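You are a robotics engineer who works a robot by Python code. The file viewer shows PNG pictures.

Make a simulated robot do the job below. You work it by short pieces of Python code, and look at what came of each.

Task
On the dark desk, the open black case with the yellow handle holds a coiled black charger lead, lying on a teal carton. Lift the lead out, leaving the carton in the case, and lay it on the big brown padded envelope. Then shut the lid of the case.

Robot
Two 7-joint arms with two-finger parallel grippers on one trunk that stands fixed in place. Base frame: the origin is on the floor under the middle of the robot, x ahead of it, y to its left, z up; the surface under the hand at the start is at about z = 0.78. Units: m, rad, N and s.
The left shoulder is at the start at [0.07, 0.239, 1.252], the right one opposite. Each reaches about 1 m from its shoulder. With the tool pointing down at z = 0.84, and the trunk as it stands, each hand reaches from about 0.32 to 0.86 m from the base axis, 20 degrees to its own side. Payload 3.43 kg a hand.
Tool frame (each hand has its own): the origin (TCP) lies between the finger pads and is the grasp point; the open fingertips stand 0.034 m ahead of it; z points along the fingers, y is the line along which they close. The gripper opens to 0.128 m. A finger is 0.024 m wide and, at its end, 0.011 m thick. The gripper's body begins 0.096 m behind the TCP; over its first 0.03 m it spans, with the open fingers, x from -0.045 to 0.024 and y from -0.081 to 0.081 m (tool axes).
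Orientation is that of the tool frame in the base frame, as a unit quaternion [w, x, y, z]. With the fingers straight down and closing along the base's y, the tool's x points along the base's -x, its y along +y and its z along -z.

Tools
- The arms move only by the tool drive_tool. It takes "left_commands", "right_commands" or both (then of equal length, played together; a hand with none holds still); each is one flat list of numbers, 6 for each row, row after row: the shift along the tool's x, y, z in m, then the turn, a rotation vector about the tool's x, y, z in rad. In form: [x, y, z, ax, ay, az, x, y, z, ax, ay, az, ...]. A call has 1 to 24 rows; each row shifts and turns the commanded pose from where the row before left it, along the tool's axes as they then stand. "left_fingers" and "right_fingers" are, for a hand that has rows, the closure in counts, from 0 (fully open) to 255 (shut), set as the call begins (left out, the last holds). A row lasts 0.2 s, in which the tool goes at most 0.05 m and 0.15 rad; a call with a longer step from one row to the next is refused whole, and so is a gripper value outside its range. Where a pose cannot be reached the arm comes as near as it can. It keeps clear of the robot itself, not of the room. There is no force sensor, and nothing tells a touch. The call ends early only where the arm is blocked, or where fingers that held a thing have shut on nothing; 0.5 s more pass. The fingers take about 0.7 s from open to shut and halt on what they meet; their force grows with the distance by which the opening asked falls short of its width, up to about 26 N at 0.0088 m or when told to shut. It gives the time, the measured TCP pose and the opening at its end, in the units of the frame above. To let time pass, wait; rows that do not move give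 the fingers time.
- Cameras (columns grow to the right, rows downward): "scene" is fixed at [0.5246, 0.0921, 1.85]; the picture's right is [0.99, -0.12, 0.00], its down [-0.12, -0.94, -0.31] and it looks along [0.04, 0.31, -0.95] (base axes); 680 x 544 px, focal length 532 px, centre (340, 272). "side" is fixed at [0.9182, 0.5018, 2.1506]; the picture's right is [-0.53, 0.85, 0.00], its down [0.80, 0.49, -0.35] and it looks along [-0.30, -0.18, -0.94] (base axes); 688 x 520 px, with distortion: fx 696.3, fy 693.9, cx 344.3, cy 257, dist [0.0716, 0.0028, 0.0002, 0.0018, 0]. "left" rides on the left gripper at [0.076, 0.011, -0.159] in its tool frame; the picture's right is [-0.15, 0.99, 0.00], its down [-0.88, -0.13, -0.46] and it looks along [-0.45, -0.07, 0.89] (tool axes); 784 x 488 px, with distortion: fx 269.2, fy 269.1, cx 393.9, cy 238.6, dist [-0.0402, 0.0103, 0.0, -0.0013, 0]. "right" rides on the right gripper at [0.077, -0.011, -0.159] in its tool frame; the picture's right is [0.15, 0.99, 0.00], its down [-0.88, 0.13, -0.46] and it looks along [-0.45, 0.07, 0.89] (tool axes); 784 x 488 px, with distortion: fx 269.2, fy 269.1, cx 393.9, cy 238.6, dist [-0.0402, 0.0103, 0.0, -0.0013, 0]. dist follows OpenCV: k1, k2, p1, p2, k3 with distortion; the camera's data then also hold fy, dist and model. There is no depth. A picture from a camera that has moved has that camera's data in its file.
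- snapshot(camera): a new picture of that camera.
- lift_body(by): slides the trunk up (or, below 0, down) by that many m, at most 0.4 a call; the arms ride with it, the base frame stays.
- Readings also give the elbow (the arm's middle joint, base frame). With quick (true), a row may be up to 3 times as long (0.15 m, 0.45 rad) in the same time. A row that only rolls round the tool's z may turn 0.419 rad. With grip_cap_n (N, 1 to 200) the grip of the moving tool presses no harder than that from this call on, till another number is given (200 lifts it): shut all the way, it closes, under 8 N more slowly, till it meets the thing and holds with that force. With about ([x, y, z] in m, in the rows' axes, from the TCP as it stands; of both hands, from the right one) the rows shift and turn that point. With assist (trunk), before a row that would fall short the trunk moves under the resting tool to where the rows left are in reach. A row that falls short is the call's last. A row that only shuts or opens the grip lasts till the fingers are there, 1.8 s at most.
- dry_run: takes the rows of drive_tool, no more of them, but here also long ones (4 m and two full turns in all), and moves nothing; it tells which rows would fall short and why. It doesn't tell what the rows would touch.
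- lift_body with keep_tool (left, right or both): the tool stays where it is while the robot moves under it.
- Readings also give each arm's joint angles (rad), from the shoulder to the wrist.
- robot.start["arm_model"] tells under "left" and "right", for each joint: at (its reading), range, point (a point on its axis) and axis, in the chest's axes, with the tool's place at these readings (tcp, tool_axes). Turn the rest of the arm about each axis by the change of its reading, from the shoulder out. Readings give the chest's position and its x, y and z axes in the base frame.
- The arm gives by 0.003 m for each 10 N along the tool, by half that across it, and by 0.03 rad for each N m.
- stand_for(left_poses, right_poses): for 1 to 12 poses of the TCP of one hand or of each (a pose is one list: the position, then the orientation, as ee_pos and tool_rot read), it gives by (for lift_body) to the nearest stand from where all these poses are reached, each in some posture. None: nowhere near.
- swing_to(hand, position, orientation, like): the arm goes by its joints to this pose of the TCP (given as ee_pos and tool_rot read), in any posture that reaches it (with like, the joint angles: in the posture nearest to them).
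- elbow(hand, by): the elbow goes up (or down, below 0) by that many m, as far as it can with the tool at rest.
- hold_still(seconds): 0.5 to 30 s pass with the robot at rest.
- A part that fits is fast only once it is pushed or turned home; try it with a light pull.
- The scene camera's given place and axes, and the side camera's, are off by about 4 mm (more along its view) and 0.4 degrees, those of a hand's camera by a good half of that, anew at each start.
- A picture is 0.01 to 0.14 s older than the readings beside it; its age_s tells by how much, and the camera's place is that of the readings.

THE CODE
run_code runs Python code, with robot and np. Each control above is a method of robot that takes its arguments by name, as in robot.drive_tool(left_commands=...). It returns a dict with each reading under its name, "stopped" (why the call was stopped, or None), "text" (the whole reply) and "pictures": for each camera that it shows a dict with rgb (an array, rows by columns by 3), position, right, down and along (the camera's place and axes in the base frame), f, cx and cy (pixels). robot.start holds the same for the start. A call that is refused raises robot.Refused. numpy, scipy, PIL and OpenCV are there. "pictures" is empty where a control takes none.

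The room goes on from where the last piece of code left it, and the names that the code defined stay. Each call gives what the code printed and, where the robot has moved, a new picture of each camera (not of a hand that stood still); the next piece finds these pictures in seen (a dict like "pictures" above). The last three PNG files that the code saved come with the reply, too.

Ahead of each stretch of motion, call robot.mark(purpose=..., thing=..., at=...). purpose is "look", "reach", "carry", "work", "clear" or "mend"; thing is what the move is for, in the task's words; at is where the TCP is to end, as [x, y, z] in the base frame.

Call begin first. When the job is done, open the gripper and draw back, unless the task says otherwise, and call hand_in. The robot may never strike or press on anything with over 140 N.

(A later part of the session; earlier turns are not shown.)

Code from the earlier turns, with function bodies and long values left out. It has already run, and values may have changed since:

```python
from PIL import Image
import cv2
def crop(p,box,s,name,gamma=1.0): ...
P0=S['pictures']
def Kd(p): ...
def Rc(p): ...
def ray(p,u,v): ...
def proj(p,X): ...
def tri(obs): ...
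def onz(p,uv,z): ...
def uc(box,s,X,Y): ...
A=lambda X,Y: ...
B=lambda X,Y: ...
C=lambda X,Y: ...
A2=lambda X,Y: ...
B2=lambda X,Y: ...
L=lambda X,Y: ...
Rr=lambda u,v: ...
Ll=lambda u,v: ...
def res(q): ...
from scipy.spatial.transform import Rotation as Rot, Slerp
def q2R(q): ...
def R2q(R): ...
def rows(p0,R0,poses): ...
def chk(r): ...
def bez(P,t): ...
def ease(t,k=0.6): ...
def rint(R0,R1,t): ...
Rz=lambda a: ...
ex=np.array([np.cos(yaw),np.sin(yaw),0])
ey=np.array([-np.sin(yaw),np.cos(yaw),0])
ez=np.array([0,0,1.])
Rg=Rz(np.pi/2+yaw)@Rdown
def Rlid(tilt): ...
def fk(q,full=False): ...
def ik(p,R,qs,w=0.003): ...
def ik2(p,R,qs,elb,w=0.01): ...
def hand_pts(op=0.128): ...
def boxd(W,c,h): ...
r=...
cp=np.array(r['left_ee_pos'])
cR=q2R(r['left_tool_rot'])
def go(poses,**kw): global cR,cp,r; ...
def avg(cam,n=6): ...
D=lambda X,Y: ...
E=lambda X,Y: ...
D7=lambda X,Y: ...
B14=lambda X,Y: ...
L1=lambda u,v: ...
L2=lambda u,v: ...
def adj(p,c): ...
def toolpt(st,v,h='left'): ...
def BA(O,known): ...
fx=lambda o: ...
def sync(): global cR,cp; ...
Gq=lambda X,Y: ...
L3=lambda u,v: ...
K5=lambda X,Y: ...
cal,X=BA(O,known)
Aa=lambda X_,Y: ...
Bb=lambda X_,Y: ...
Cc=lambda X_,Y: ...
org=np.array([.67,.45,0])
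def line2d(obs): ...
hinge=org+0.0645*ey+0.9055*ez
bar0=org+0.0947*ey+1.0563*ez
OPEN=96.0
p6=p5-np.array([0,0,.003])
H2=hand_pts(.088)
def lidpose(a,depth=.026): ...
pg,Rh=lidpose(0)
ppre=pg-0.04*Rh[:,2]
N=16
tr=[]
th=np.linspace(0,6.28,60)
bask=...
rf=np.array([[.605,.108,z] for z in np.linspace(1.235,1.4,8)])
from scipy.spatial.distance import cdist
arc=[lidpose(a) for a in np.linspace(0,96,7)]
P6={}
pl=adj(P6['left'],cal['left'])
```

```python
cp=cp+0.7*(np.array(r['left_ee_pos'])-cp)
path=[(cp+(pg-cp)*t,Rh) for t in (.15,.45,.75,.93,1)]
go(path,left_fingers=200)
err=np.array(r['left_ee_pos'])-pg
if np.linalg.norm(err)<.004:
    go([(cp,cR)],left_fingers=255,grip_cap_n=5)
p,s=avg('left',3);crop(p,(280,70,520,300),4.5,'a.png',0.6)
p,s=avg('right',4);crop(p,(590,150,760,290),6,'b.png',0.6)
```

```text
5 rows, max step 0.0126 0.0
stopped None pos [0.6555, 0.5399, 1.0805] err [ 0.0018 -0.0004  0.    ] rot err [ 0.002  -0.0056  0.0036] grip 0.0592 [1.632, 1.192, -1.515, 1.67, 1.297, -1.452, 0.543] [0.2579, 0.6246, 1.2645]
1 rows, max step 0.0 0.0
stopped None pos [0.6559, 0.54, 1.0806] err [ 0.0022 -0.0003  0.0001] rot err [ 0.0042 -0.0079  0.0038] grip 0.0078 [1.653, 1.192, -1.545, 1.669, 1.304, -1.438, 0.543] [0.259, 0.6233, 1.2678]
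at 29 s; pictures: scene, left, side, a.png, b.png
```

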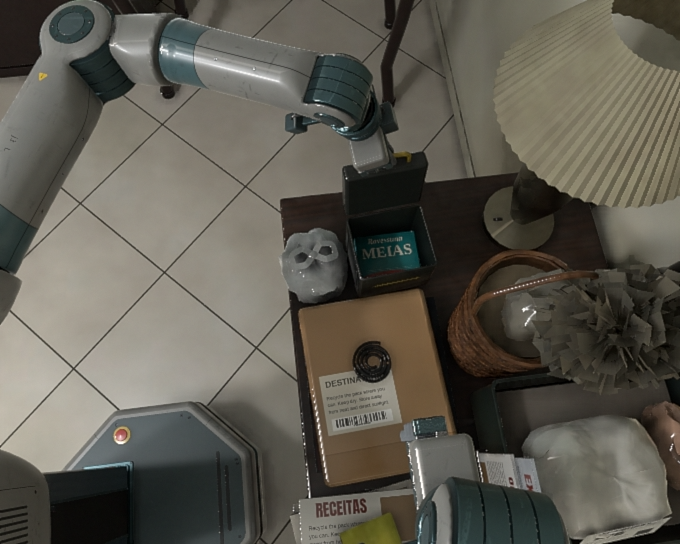

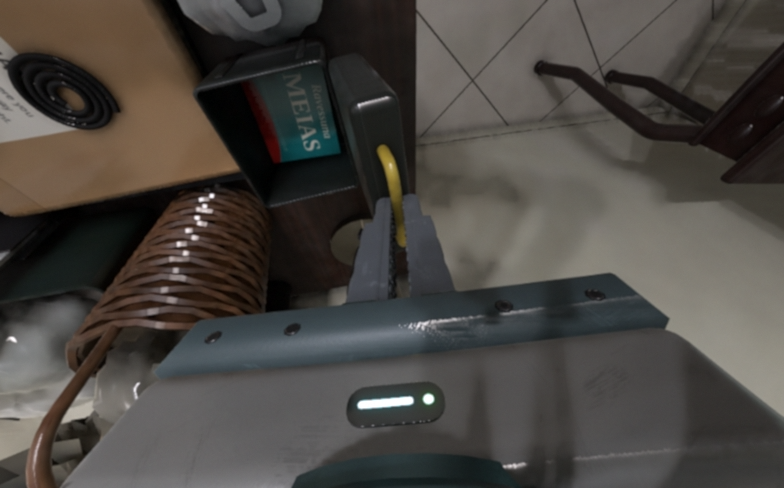

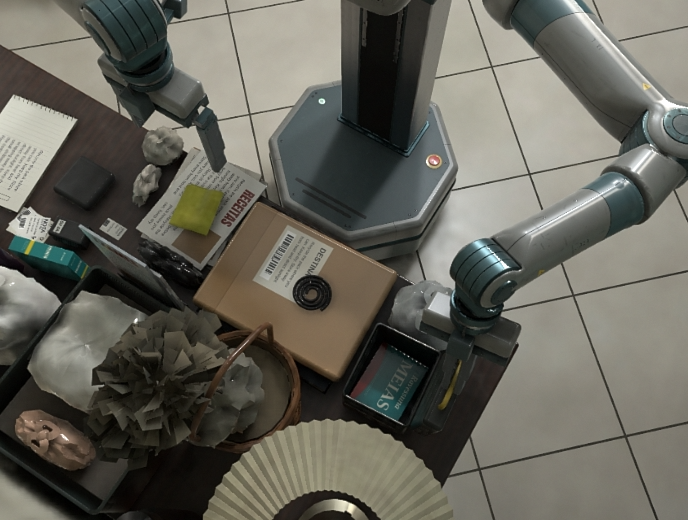

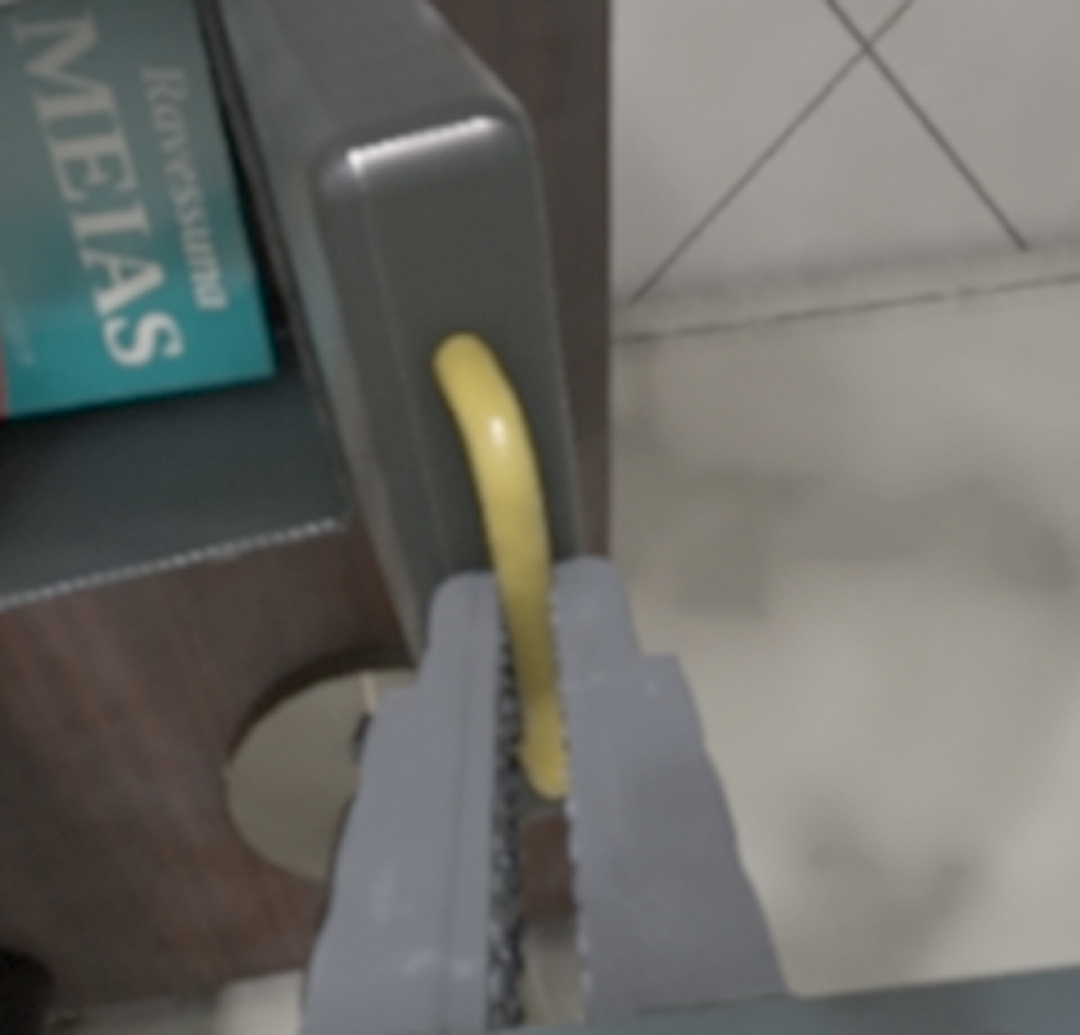

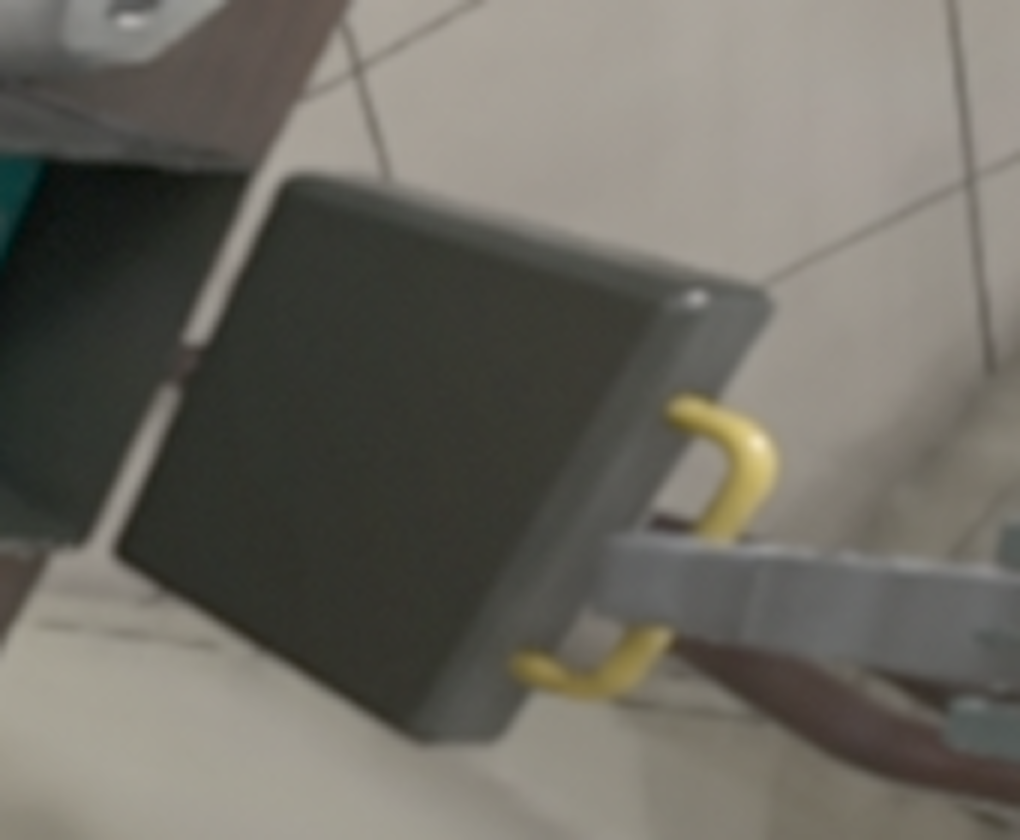

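```python
robot.mark(purpose='work',thing='lid of the case',at=[float(x) for x in lidpose(96)[0]])
go([lidpose(a) for a in (1.5,5,10,16,22,28,34,40,45,48)])
p,s=avg('left',3);crop(p,(240,20,520,300),4,'a.png',0.6)
p,s=avg('side',4);crop(p,(330,300,490,445),6,'b.png',0.6)
```

```text
10 rows, max step 0.0174 0.053
stopped None pos [0.6645, 0.4082, 1.0498] err [ 0.     -0.0007  0.0003] rot err [ 0.0091 -0.0073  0.0052] grip 0.0078 [1.632, 0.855, -1.695, 1.843, 0.984, -1.784, 0.932] [0.377, 0.54, 1.2684]
at 32 s; pictures: scene, left, side, a.png, b.png
```

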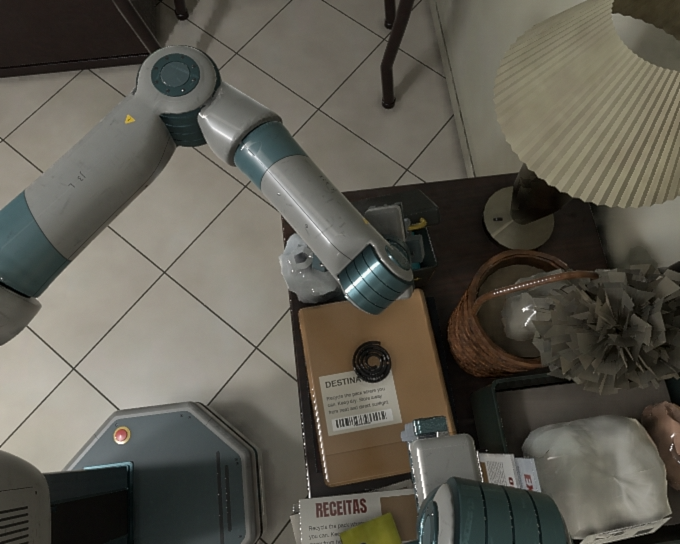

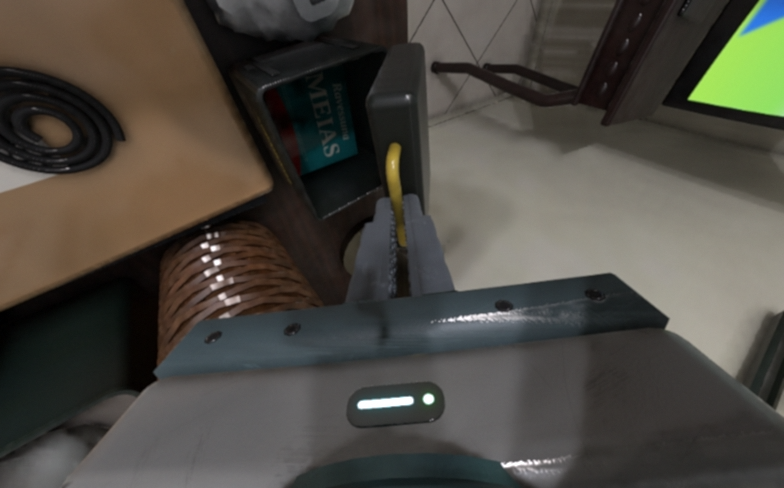

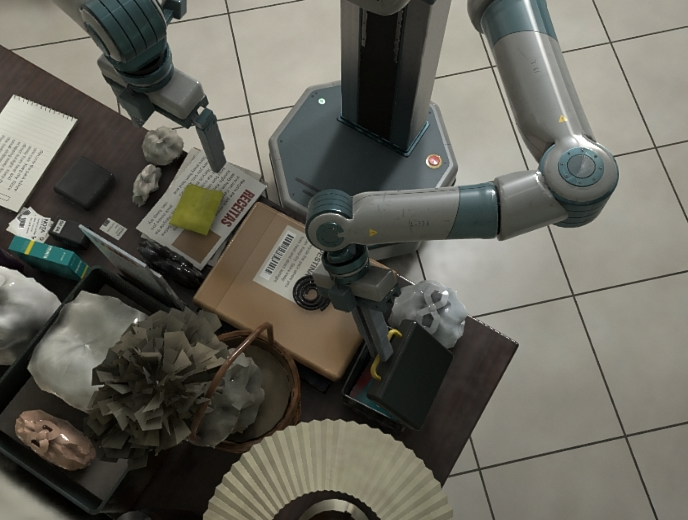

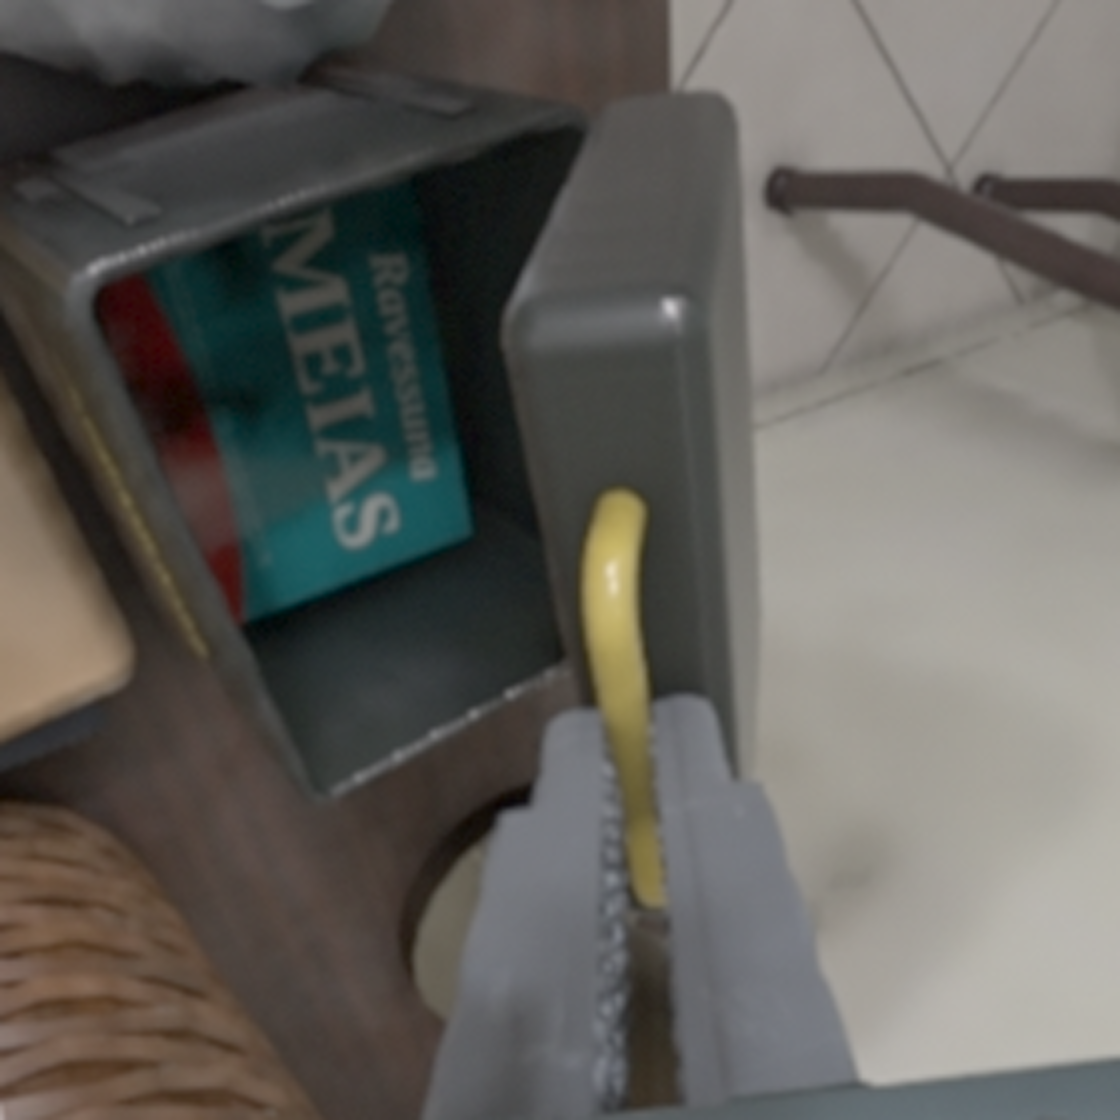

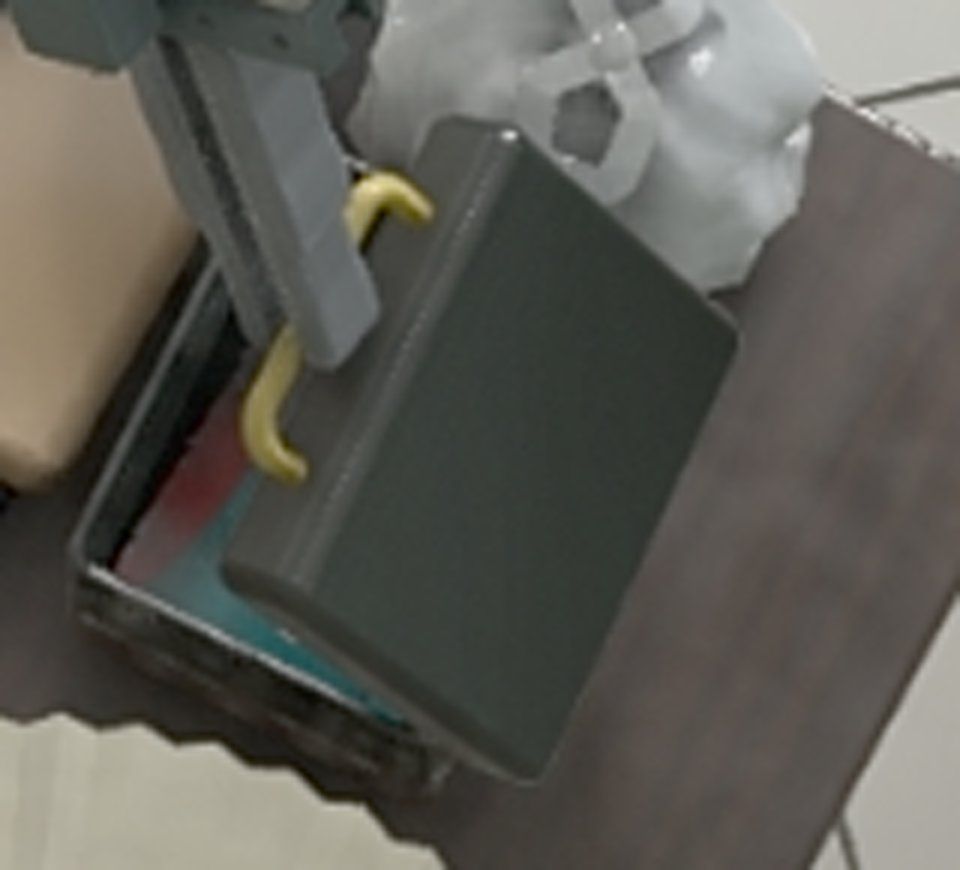

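```python
path=[lidpose(a) for a in (51,56,62,68,74,80,85,89,92,94,95)]
t=robot.dry_run(left_commands=rows(cp,cR,path))['text'];print(t)
if 'every row' in t:
    go(path)
    P8,s=avg('left',4);crop(P8,(260,20,540,300),4,'a.png',0.6)
    p,s=avg('side',4);crop(p,(330,300,490,445),6,'b.png',0.6)
    p,s=avg('right',4);crop(p,(520,140,700,280),6,'c.png',0.6)
```

```text
every row is in reach
11 rows, max step 0.0174 0.053
stopped None pos [0.6715, 0.3395, 0.9355] err [ 0.0015 -0.0014 -0.0004] rot err [ 0.0062 -0.0099  0.0037] grip 0.0078 [1.536, 0.483, -2.046, 1.655, 0.855, -1.918, 1.152] [0.4646, 0.4138, 1.2193]
at 34 s; pictures: scene, left, side, a.png, b.png, c.png
```

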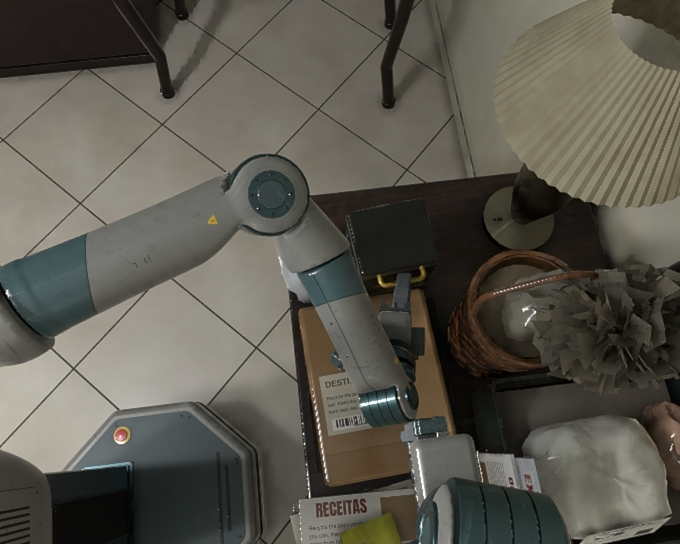

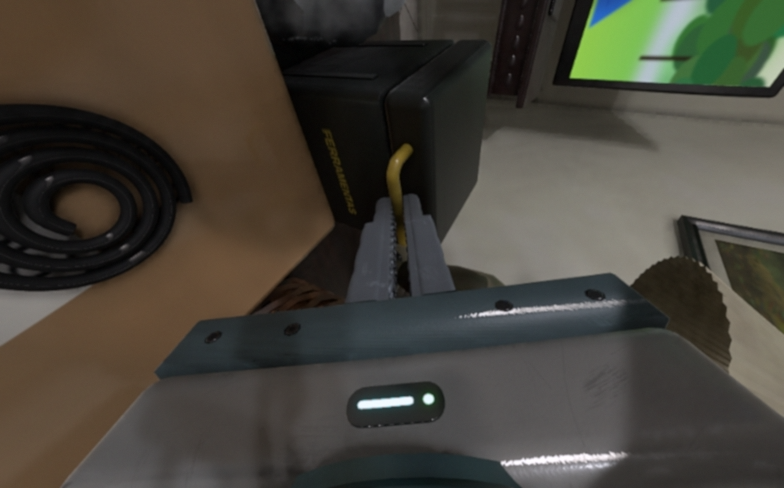

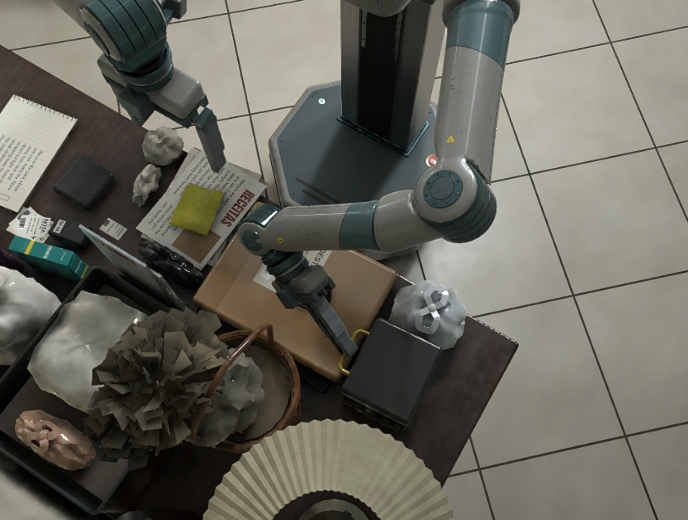

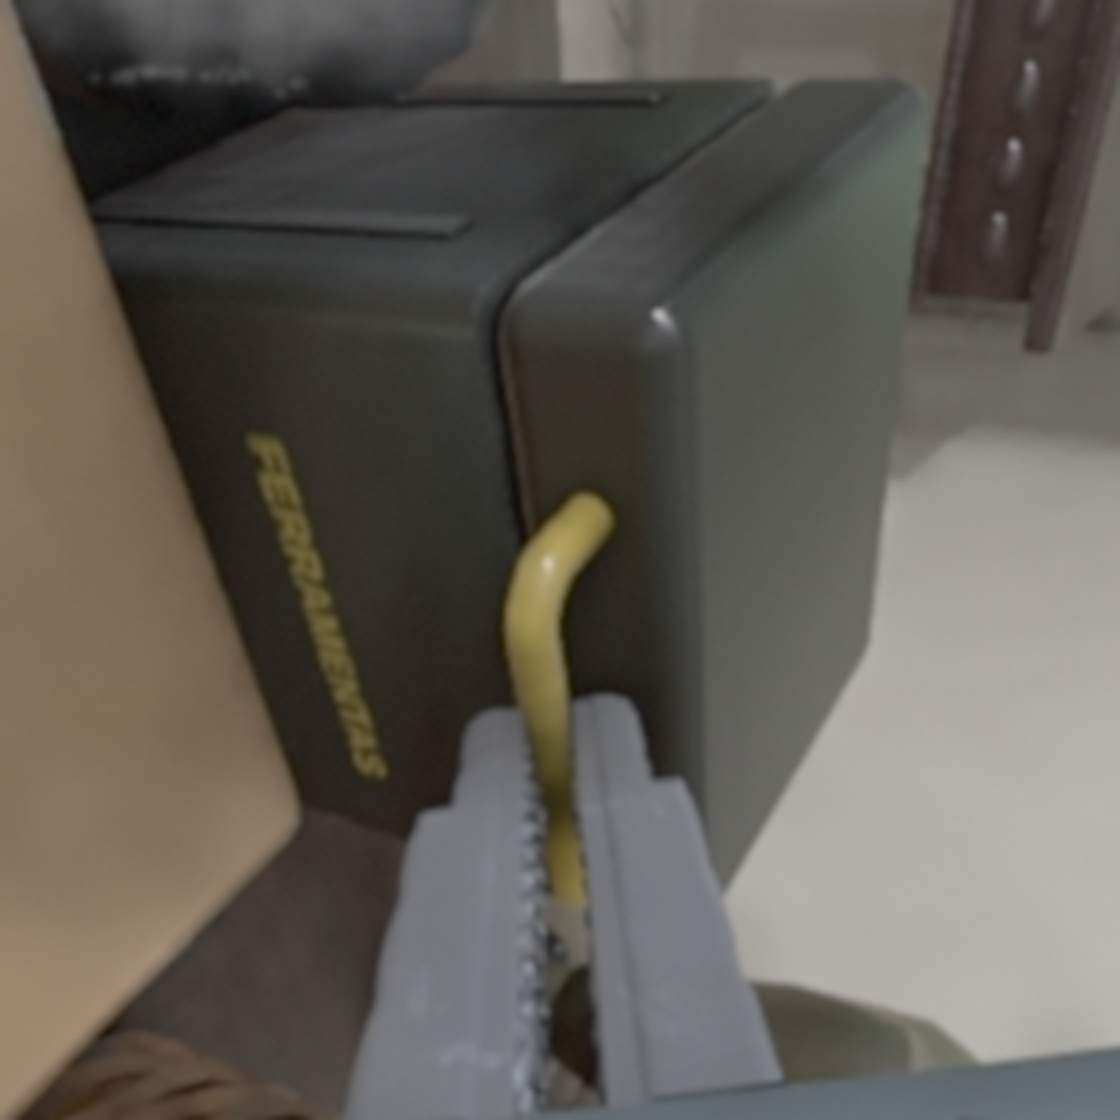

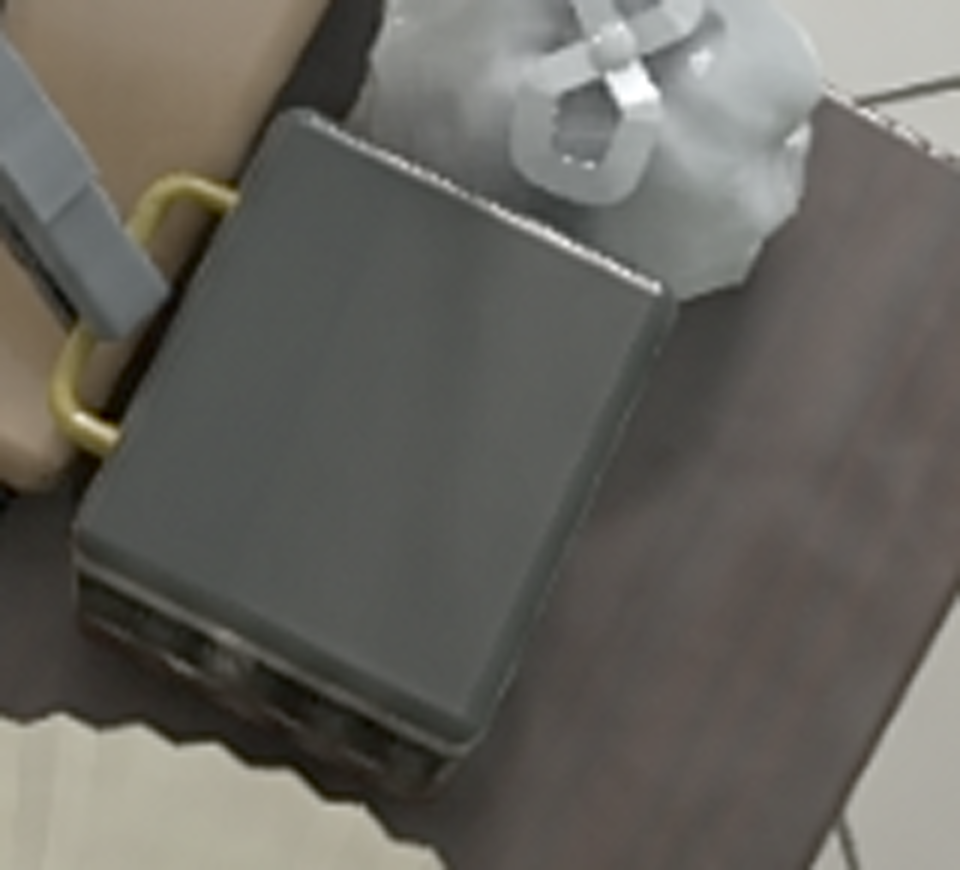

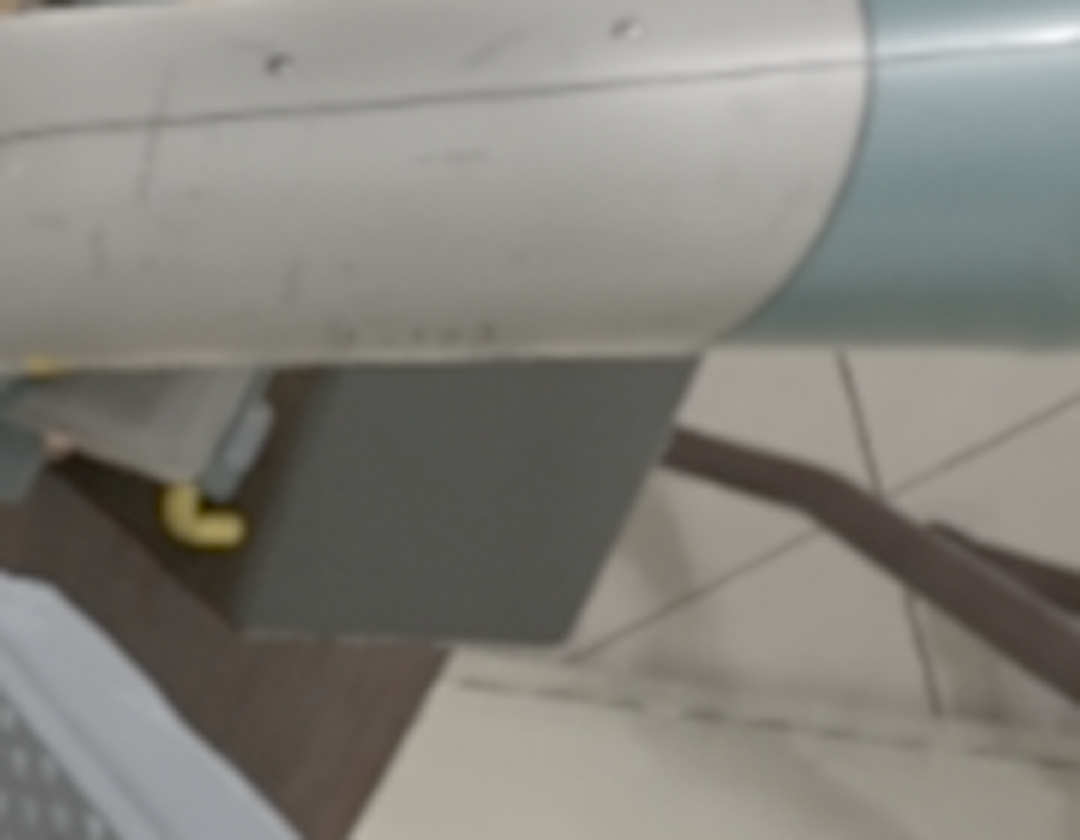

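```python
def onu(p,uv,u):
    o,d=ray(adj(p,cal['left']),*uv);t=(u-(o-org)@ex)/(d@ex);w=o+t*d;return np.array([(w-org)@ey,w[2]])
# rectified view of the case's near side
def rect(p,name,u=-0.073):
    vs=np.arange(-.09,.09,.00018);zs=np.arange(.96,.85,-.00018)
    V,Z=np.meshgrid(vs,zs);W=org+u*ex+V[...,None]*ey+Z[...,None]*ez
    uv=proj(adj(p,cal['left']),W.reshape(-1,3)).reshape(*V.shape,2).astype(np.float32)
    im=cv2.remap(((p['rgb']/255)**.5*255).astype(np.uint8),uv[...,0],uv[...,1],cv2.INTER_CUBIC)
    for z in (.88,.90,.92,.94): im[int((.96-z)/.00018),::6]=(255,0,0)
    Image.fromarray(im).save(name)
rect(P8,'a.png')
```

```text
at 34 s; pictures: a.png
```

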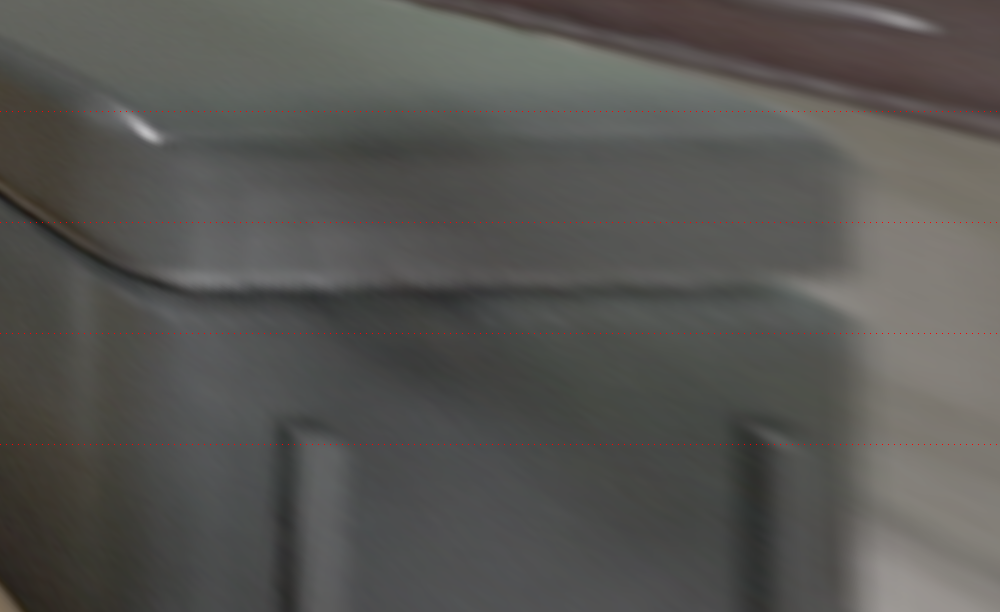

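```python
pe_,Re=lidpose(95.5)
pend=np.array([.56,.31,1.04]);Rend=Rlid(25)@Rot.from_rotvec([0,-np.radians(20),0]).as_matrix()
zb=-Re[:,2]
N=10
ret=[(bez([pe_,pe_+.06*zb,pe_+.07*zb+[-.03,0,.03],pend],ease(t,.6)),rint(Re,Rend,ease(np.clip((t-.2)/.8,0,1),.5))) for t in np.arange(1,N+1)/N]
for p,R in ret:
    W=hand_pts(.128)@R.T+p;ax_=np.array([p-k*R[:,2] for k in (.17,.2,.236)])
    print(p,'basket',cdist(W,bask).min().round(3),'right hand',(cdist(ax_,rf).min()-.06).round(3),cdist(W,rf).min().round(3),'zmin',W[:,2].min().round(3),'case',boxd(W,org+.86*ez,np.array([.076,.066,.08])).round(3))
t=robot.dry_run(left_commands=rows(cp,cR,[(pe_,Re)]+ret))['text'];print(t)
robot.mark(purpose='work',thing='lid of the case',at=[float(x) for x in pe_])
go([(pe_,Re)])
robot.mark(purpose='clear',thing='lid of the case',at=[float(x) for x in pend])
go([(pe_,Re)],left_fingers=221,grip_cap_n=200)
p,s=avg('left',3);rect(p,'a.png')
```

```text
[0.6671 0.3328 0.9398] basket 0.066 right hand 0.117 0.205 zmin 0.857 case 0.034
[0.662  0.3224 0.948 ] basket 0.07 right hand 0.107 0.193 zmin 0.865 case 0.042
[0.6544 0.3117 0.9584] basket 0.077 right hand 0.088 0.179 zmin 0.877 case 0.049
[0.6443 0.3029 0.9707] basket 0.089 right hand 0.067 0.168 zmin 0.89 case 0.058
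[0.6316 0.2973 0.9841] basket 0.103 right hand 0.047 0.158 zmin 0.905 case 0.066
[0.6167 0.2954 0.9979] basket 0.117 right hand 0.037 0.145 zmin 0.922 case 0.073
[0.6004 0.297  1.0113] basket 0.132 right hand 0.041 0.135 zmin 0.938 case 0.08
[0.5843 0.301  1.0234] basket 0.148 right hand 0.058 0.13 zmin 0.954 case 0.089
[0.5701 0.3059 1.0333] basket 0.161 right hand 0.079 0.127 zmin 0.967 case 0.098
[0.56 0.31 1.04] basket 0.167 right hand 0.096 0.125 zmin 0.976 case 0.104
every row is in reach
1 rows, max step 0.0014 0.004
stopped None pos [0.6716, 0.3394, 0.9354] err [ 0.0015 -0.0013  0.0009] rot err [ 0.0021 -0.0076  0.0029] grip 0.0078 [1.534, 0.48, -2.047, 1.649, 0.855, -1.918, 1.15] [0.4644, 0.4126, 1.2192]
1 rows, max step 0.0 0.0
stopped None pos [0.6707, 0.3405, 0.9333] err [ 0.0006 -0.0002 -0.0012] rot err [ 0.0046 -0.0006  0.0025] grip 0.0175 [1.531, 0.478, -2.047, 1.646, 0.859, -1.918, 1.147] [0.4627, 0.4106, 1.2177]
at 35 s; pictures: scene, left, side, a.png
```

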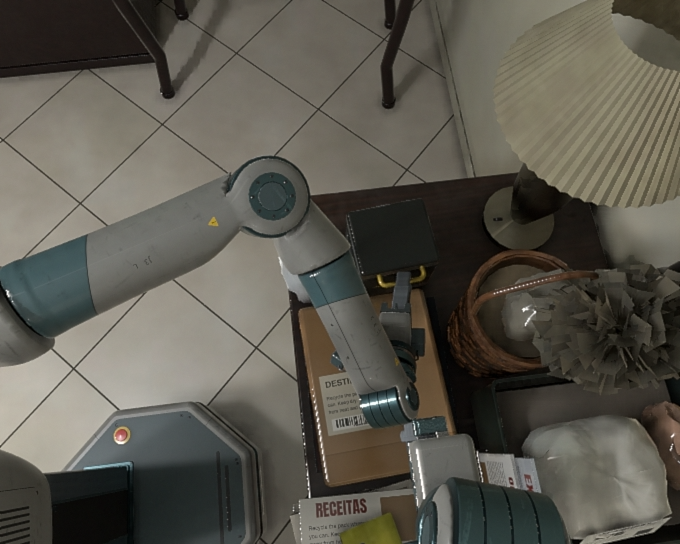

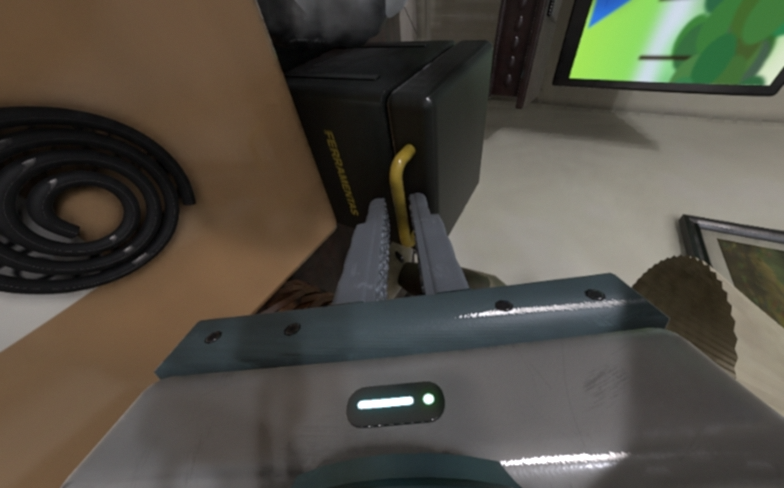

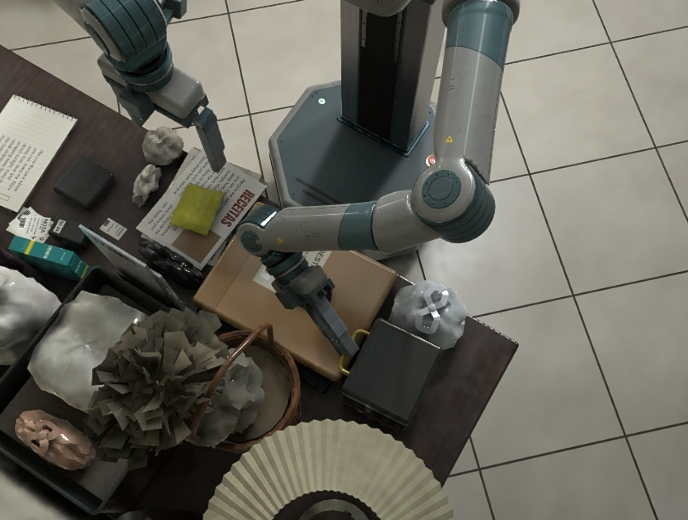

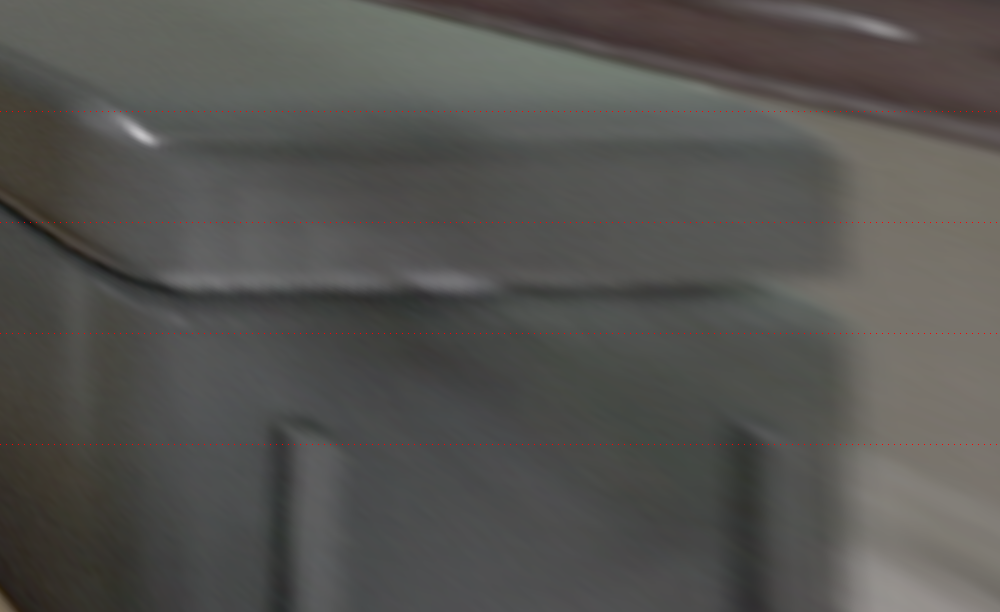

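```python
pend=np.array([.55,.335,1.04])
ret=[(bez([pe_,pe_+.05*zb,pe_+.05*zb+[-.03,.005,.02],pend],ease(t,.6)),rint(Re,Rend,ease(np.clip((t-.15)/.85,0,1),.5))) for t in np.arange(1,N+1)/N]
mins=[]
for p,R in ret:
    W=hand_pts(.128)@R.T+p;ax_=np.array([p-k*R[:,2] for k in (.17,.2,.236)])
    mins.append([cdist(W,bask).min(),cdist(ax_,rf).min()-.06,W[:,2].min(),boxd(W,org+.86*ez,np.array([.076,.066,.08]))])
mins=np.array(mins);print(mins)
t=robot.dry_run(left_commands=rows(cp,cR,ret))['text'];print(t)
assert 'every row' in t and mins[:,1].min()>.04 and mins[3:,2].min()>.875 and mins[3:,3].min()>.035
robot.mark(purpose='clear',thing='lid of the case',at=[float(x) for x in pend])
go(ret[:3]);go(ret[3:],left_fingers=0)
a,s=avg('scene',3);b,s=avg('side',3)
im=np.hstack([P0['scene']['rgb'][140:500,270:600],a['rgb'][140:500,270:600]])
crop({'rgb':im},(0,0,660,360),2,'a.png',.65)
crop(b,(180,190,530,470),3,'b.png',.65)
```

```text
[[0.0659 0.118  0.8564 0.0326]
 [0.0686 0.1073 0.863  0.0378]
 [0.0743 0.0904 0.8719 0.0424]
 [0.085  0.0723 0.883  0.0475]
 [0.0976 0.0571 0.8963 0.0535]
 [0.1134 0.0512 0.9119 0.0607]
 [0.1322 0.0592 0.9293 0.0695]
 [0.1498 0.0785 0.9473 0.0823]
 [0.1669 0.1015 0.9636 0.096 ]
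 [0.1777 0.1202 0.9756 0.102 ]]
every row is in reach
3 rows, max step 0.0131 0.053
stopped None pos [0.6558, 0.3186, 0.9533] err [-0.0004  0.0001 -0.0001] rot err [ 0.0078 -0.0031 -0.001 ] grip 0.0175 [1.59, 0.471, -2.063, 1.726, 0.948, -1.901, 1.225] [0.4648, 0.4083, 1.2462]
7 rows, max step 0.0249 0.081
stopped None pos [0.5501, 0.3332, 1.0373] err [ 0.0001 -0.0018 -0.0027] rot err [ 0.0064 -0.0069 -0.0002] grip 0.1281 [1.808, 0.86, -1.909, 2.238, 1.173, -1.73, 1.365] [0.3654, 0.547, 1.311]
at 39 s; pictures: scene, left, side, a.png, b.png
```

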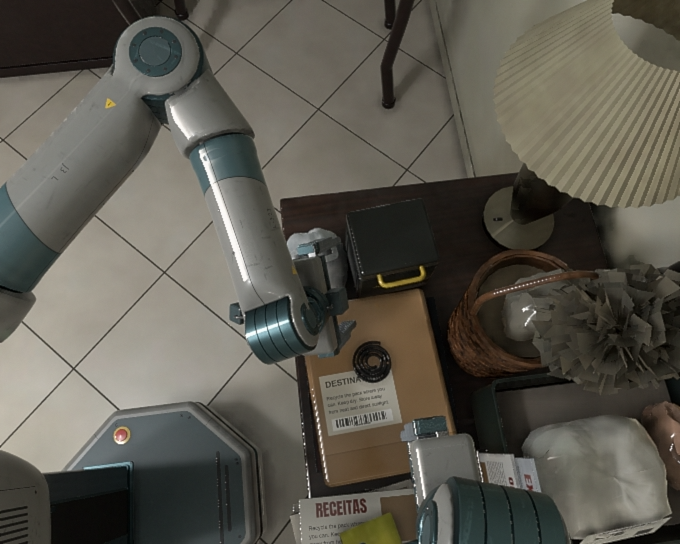

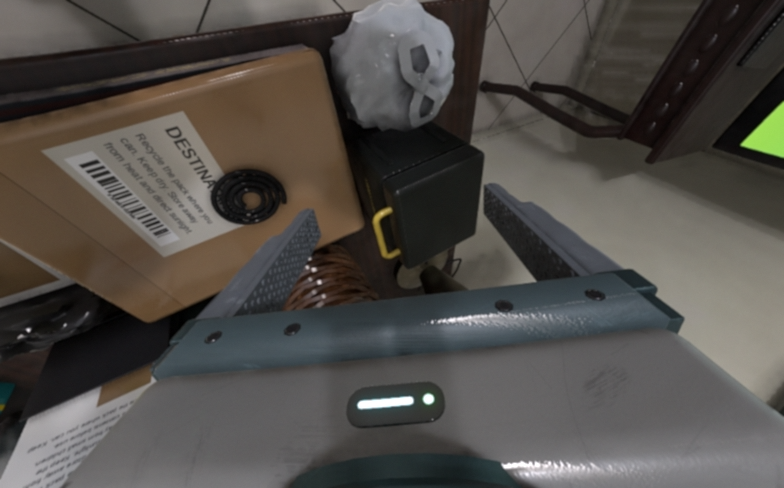

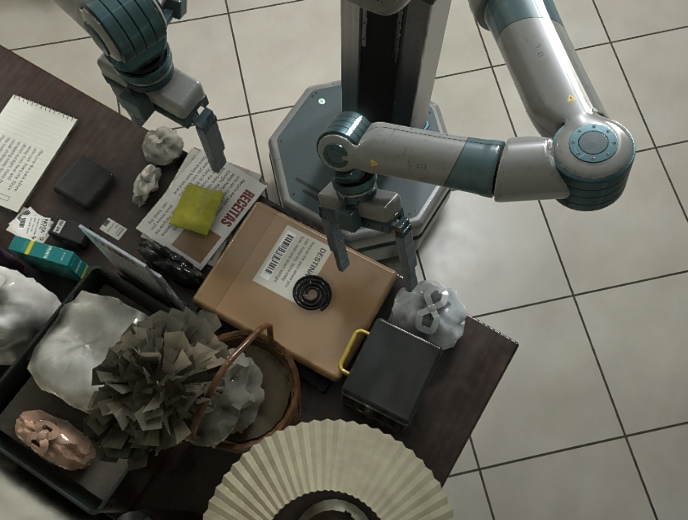

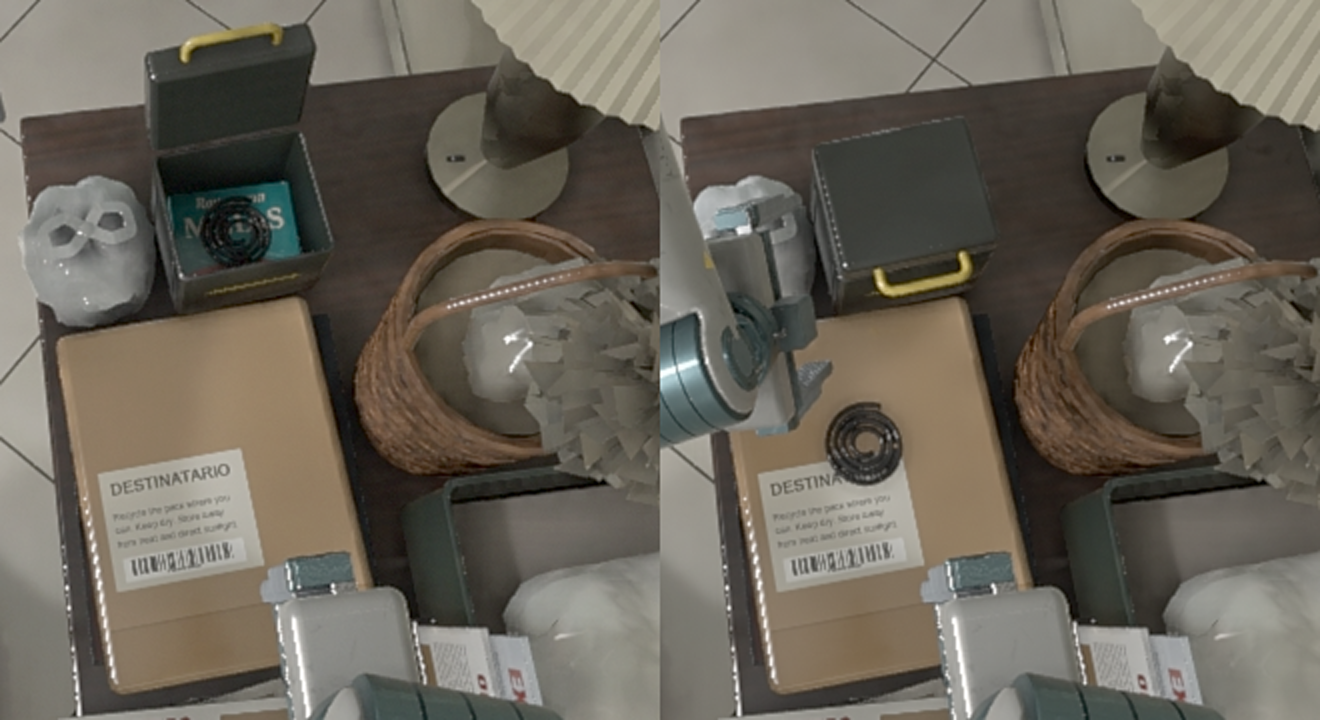

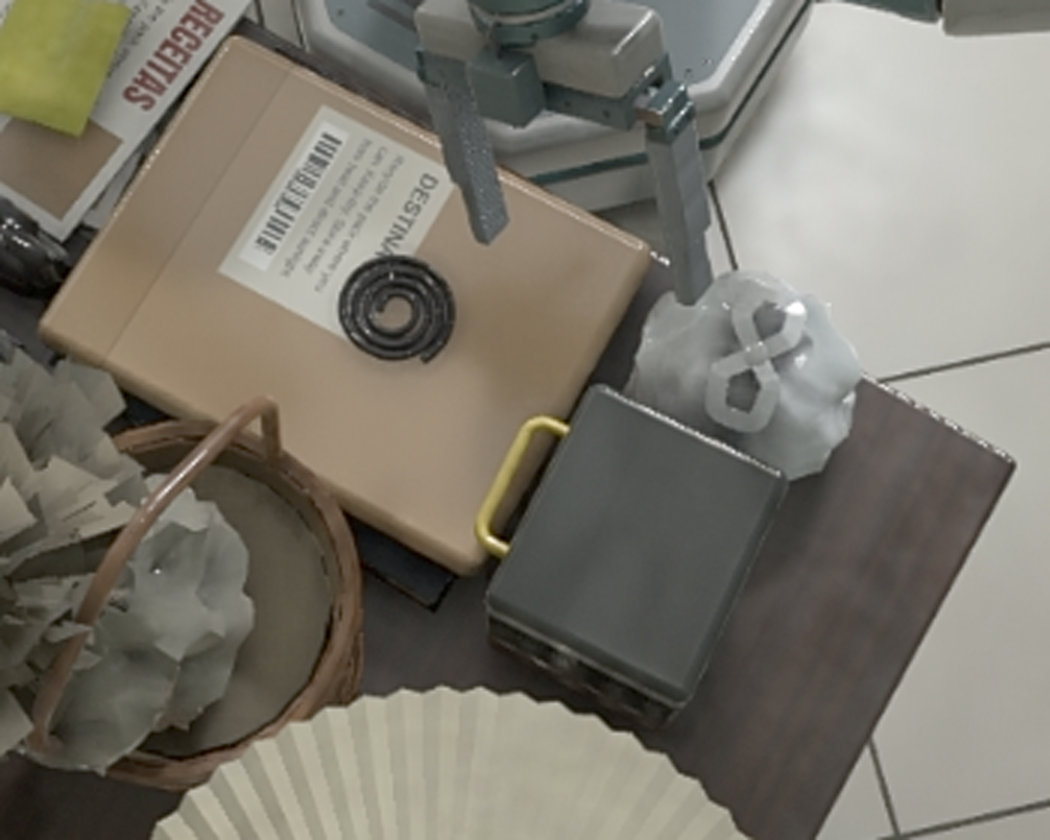

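Request:
hand_in()

```text
Handed in.
```

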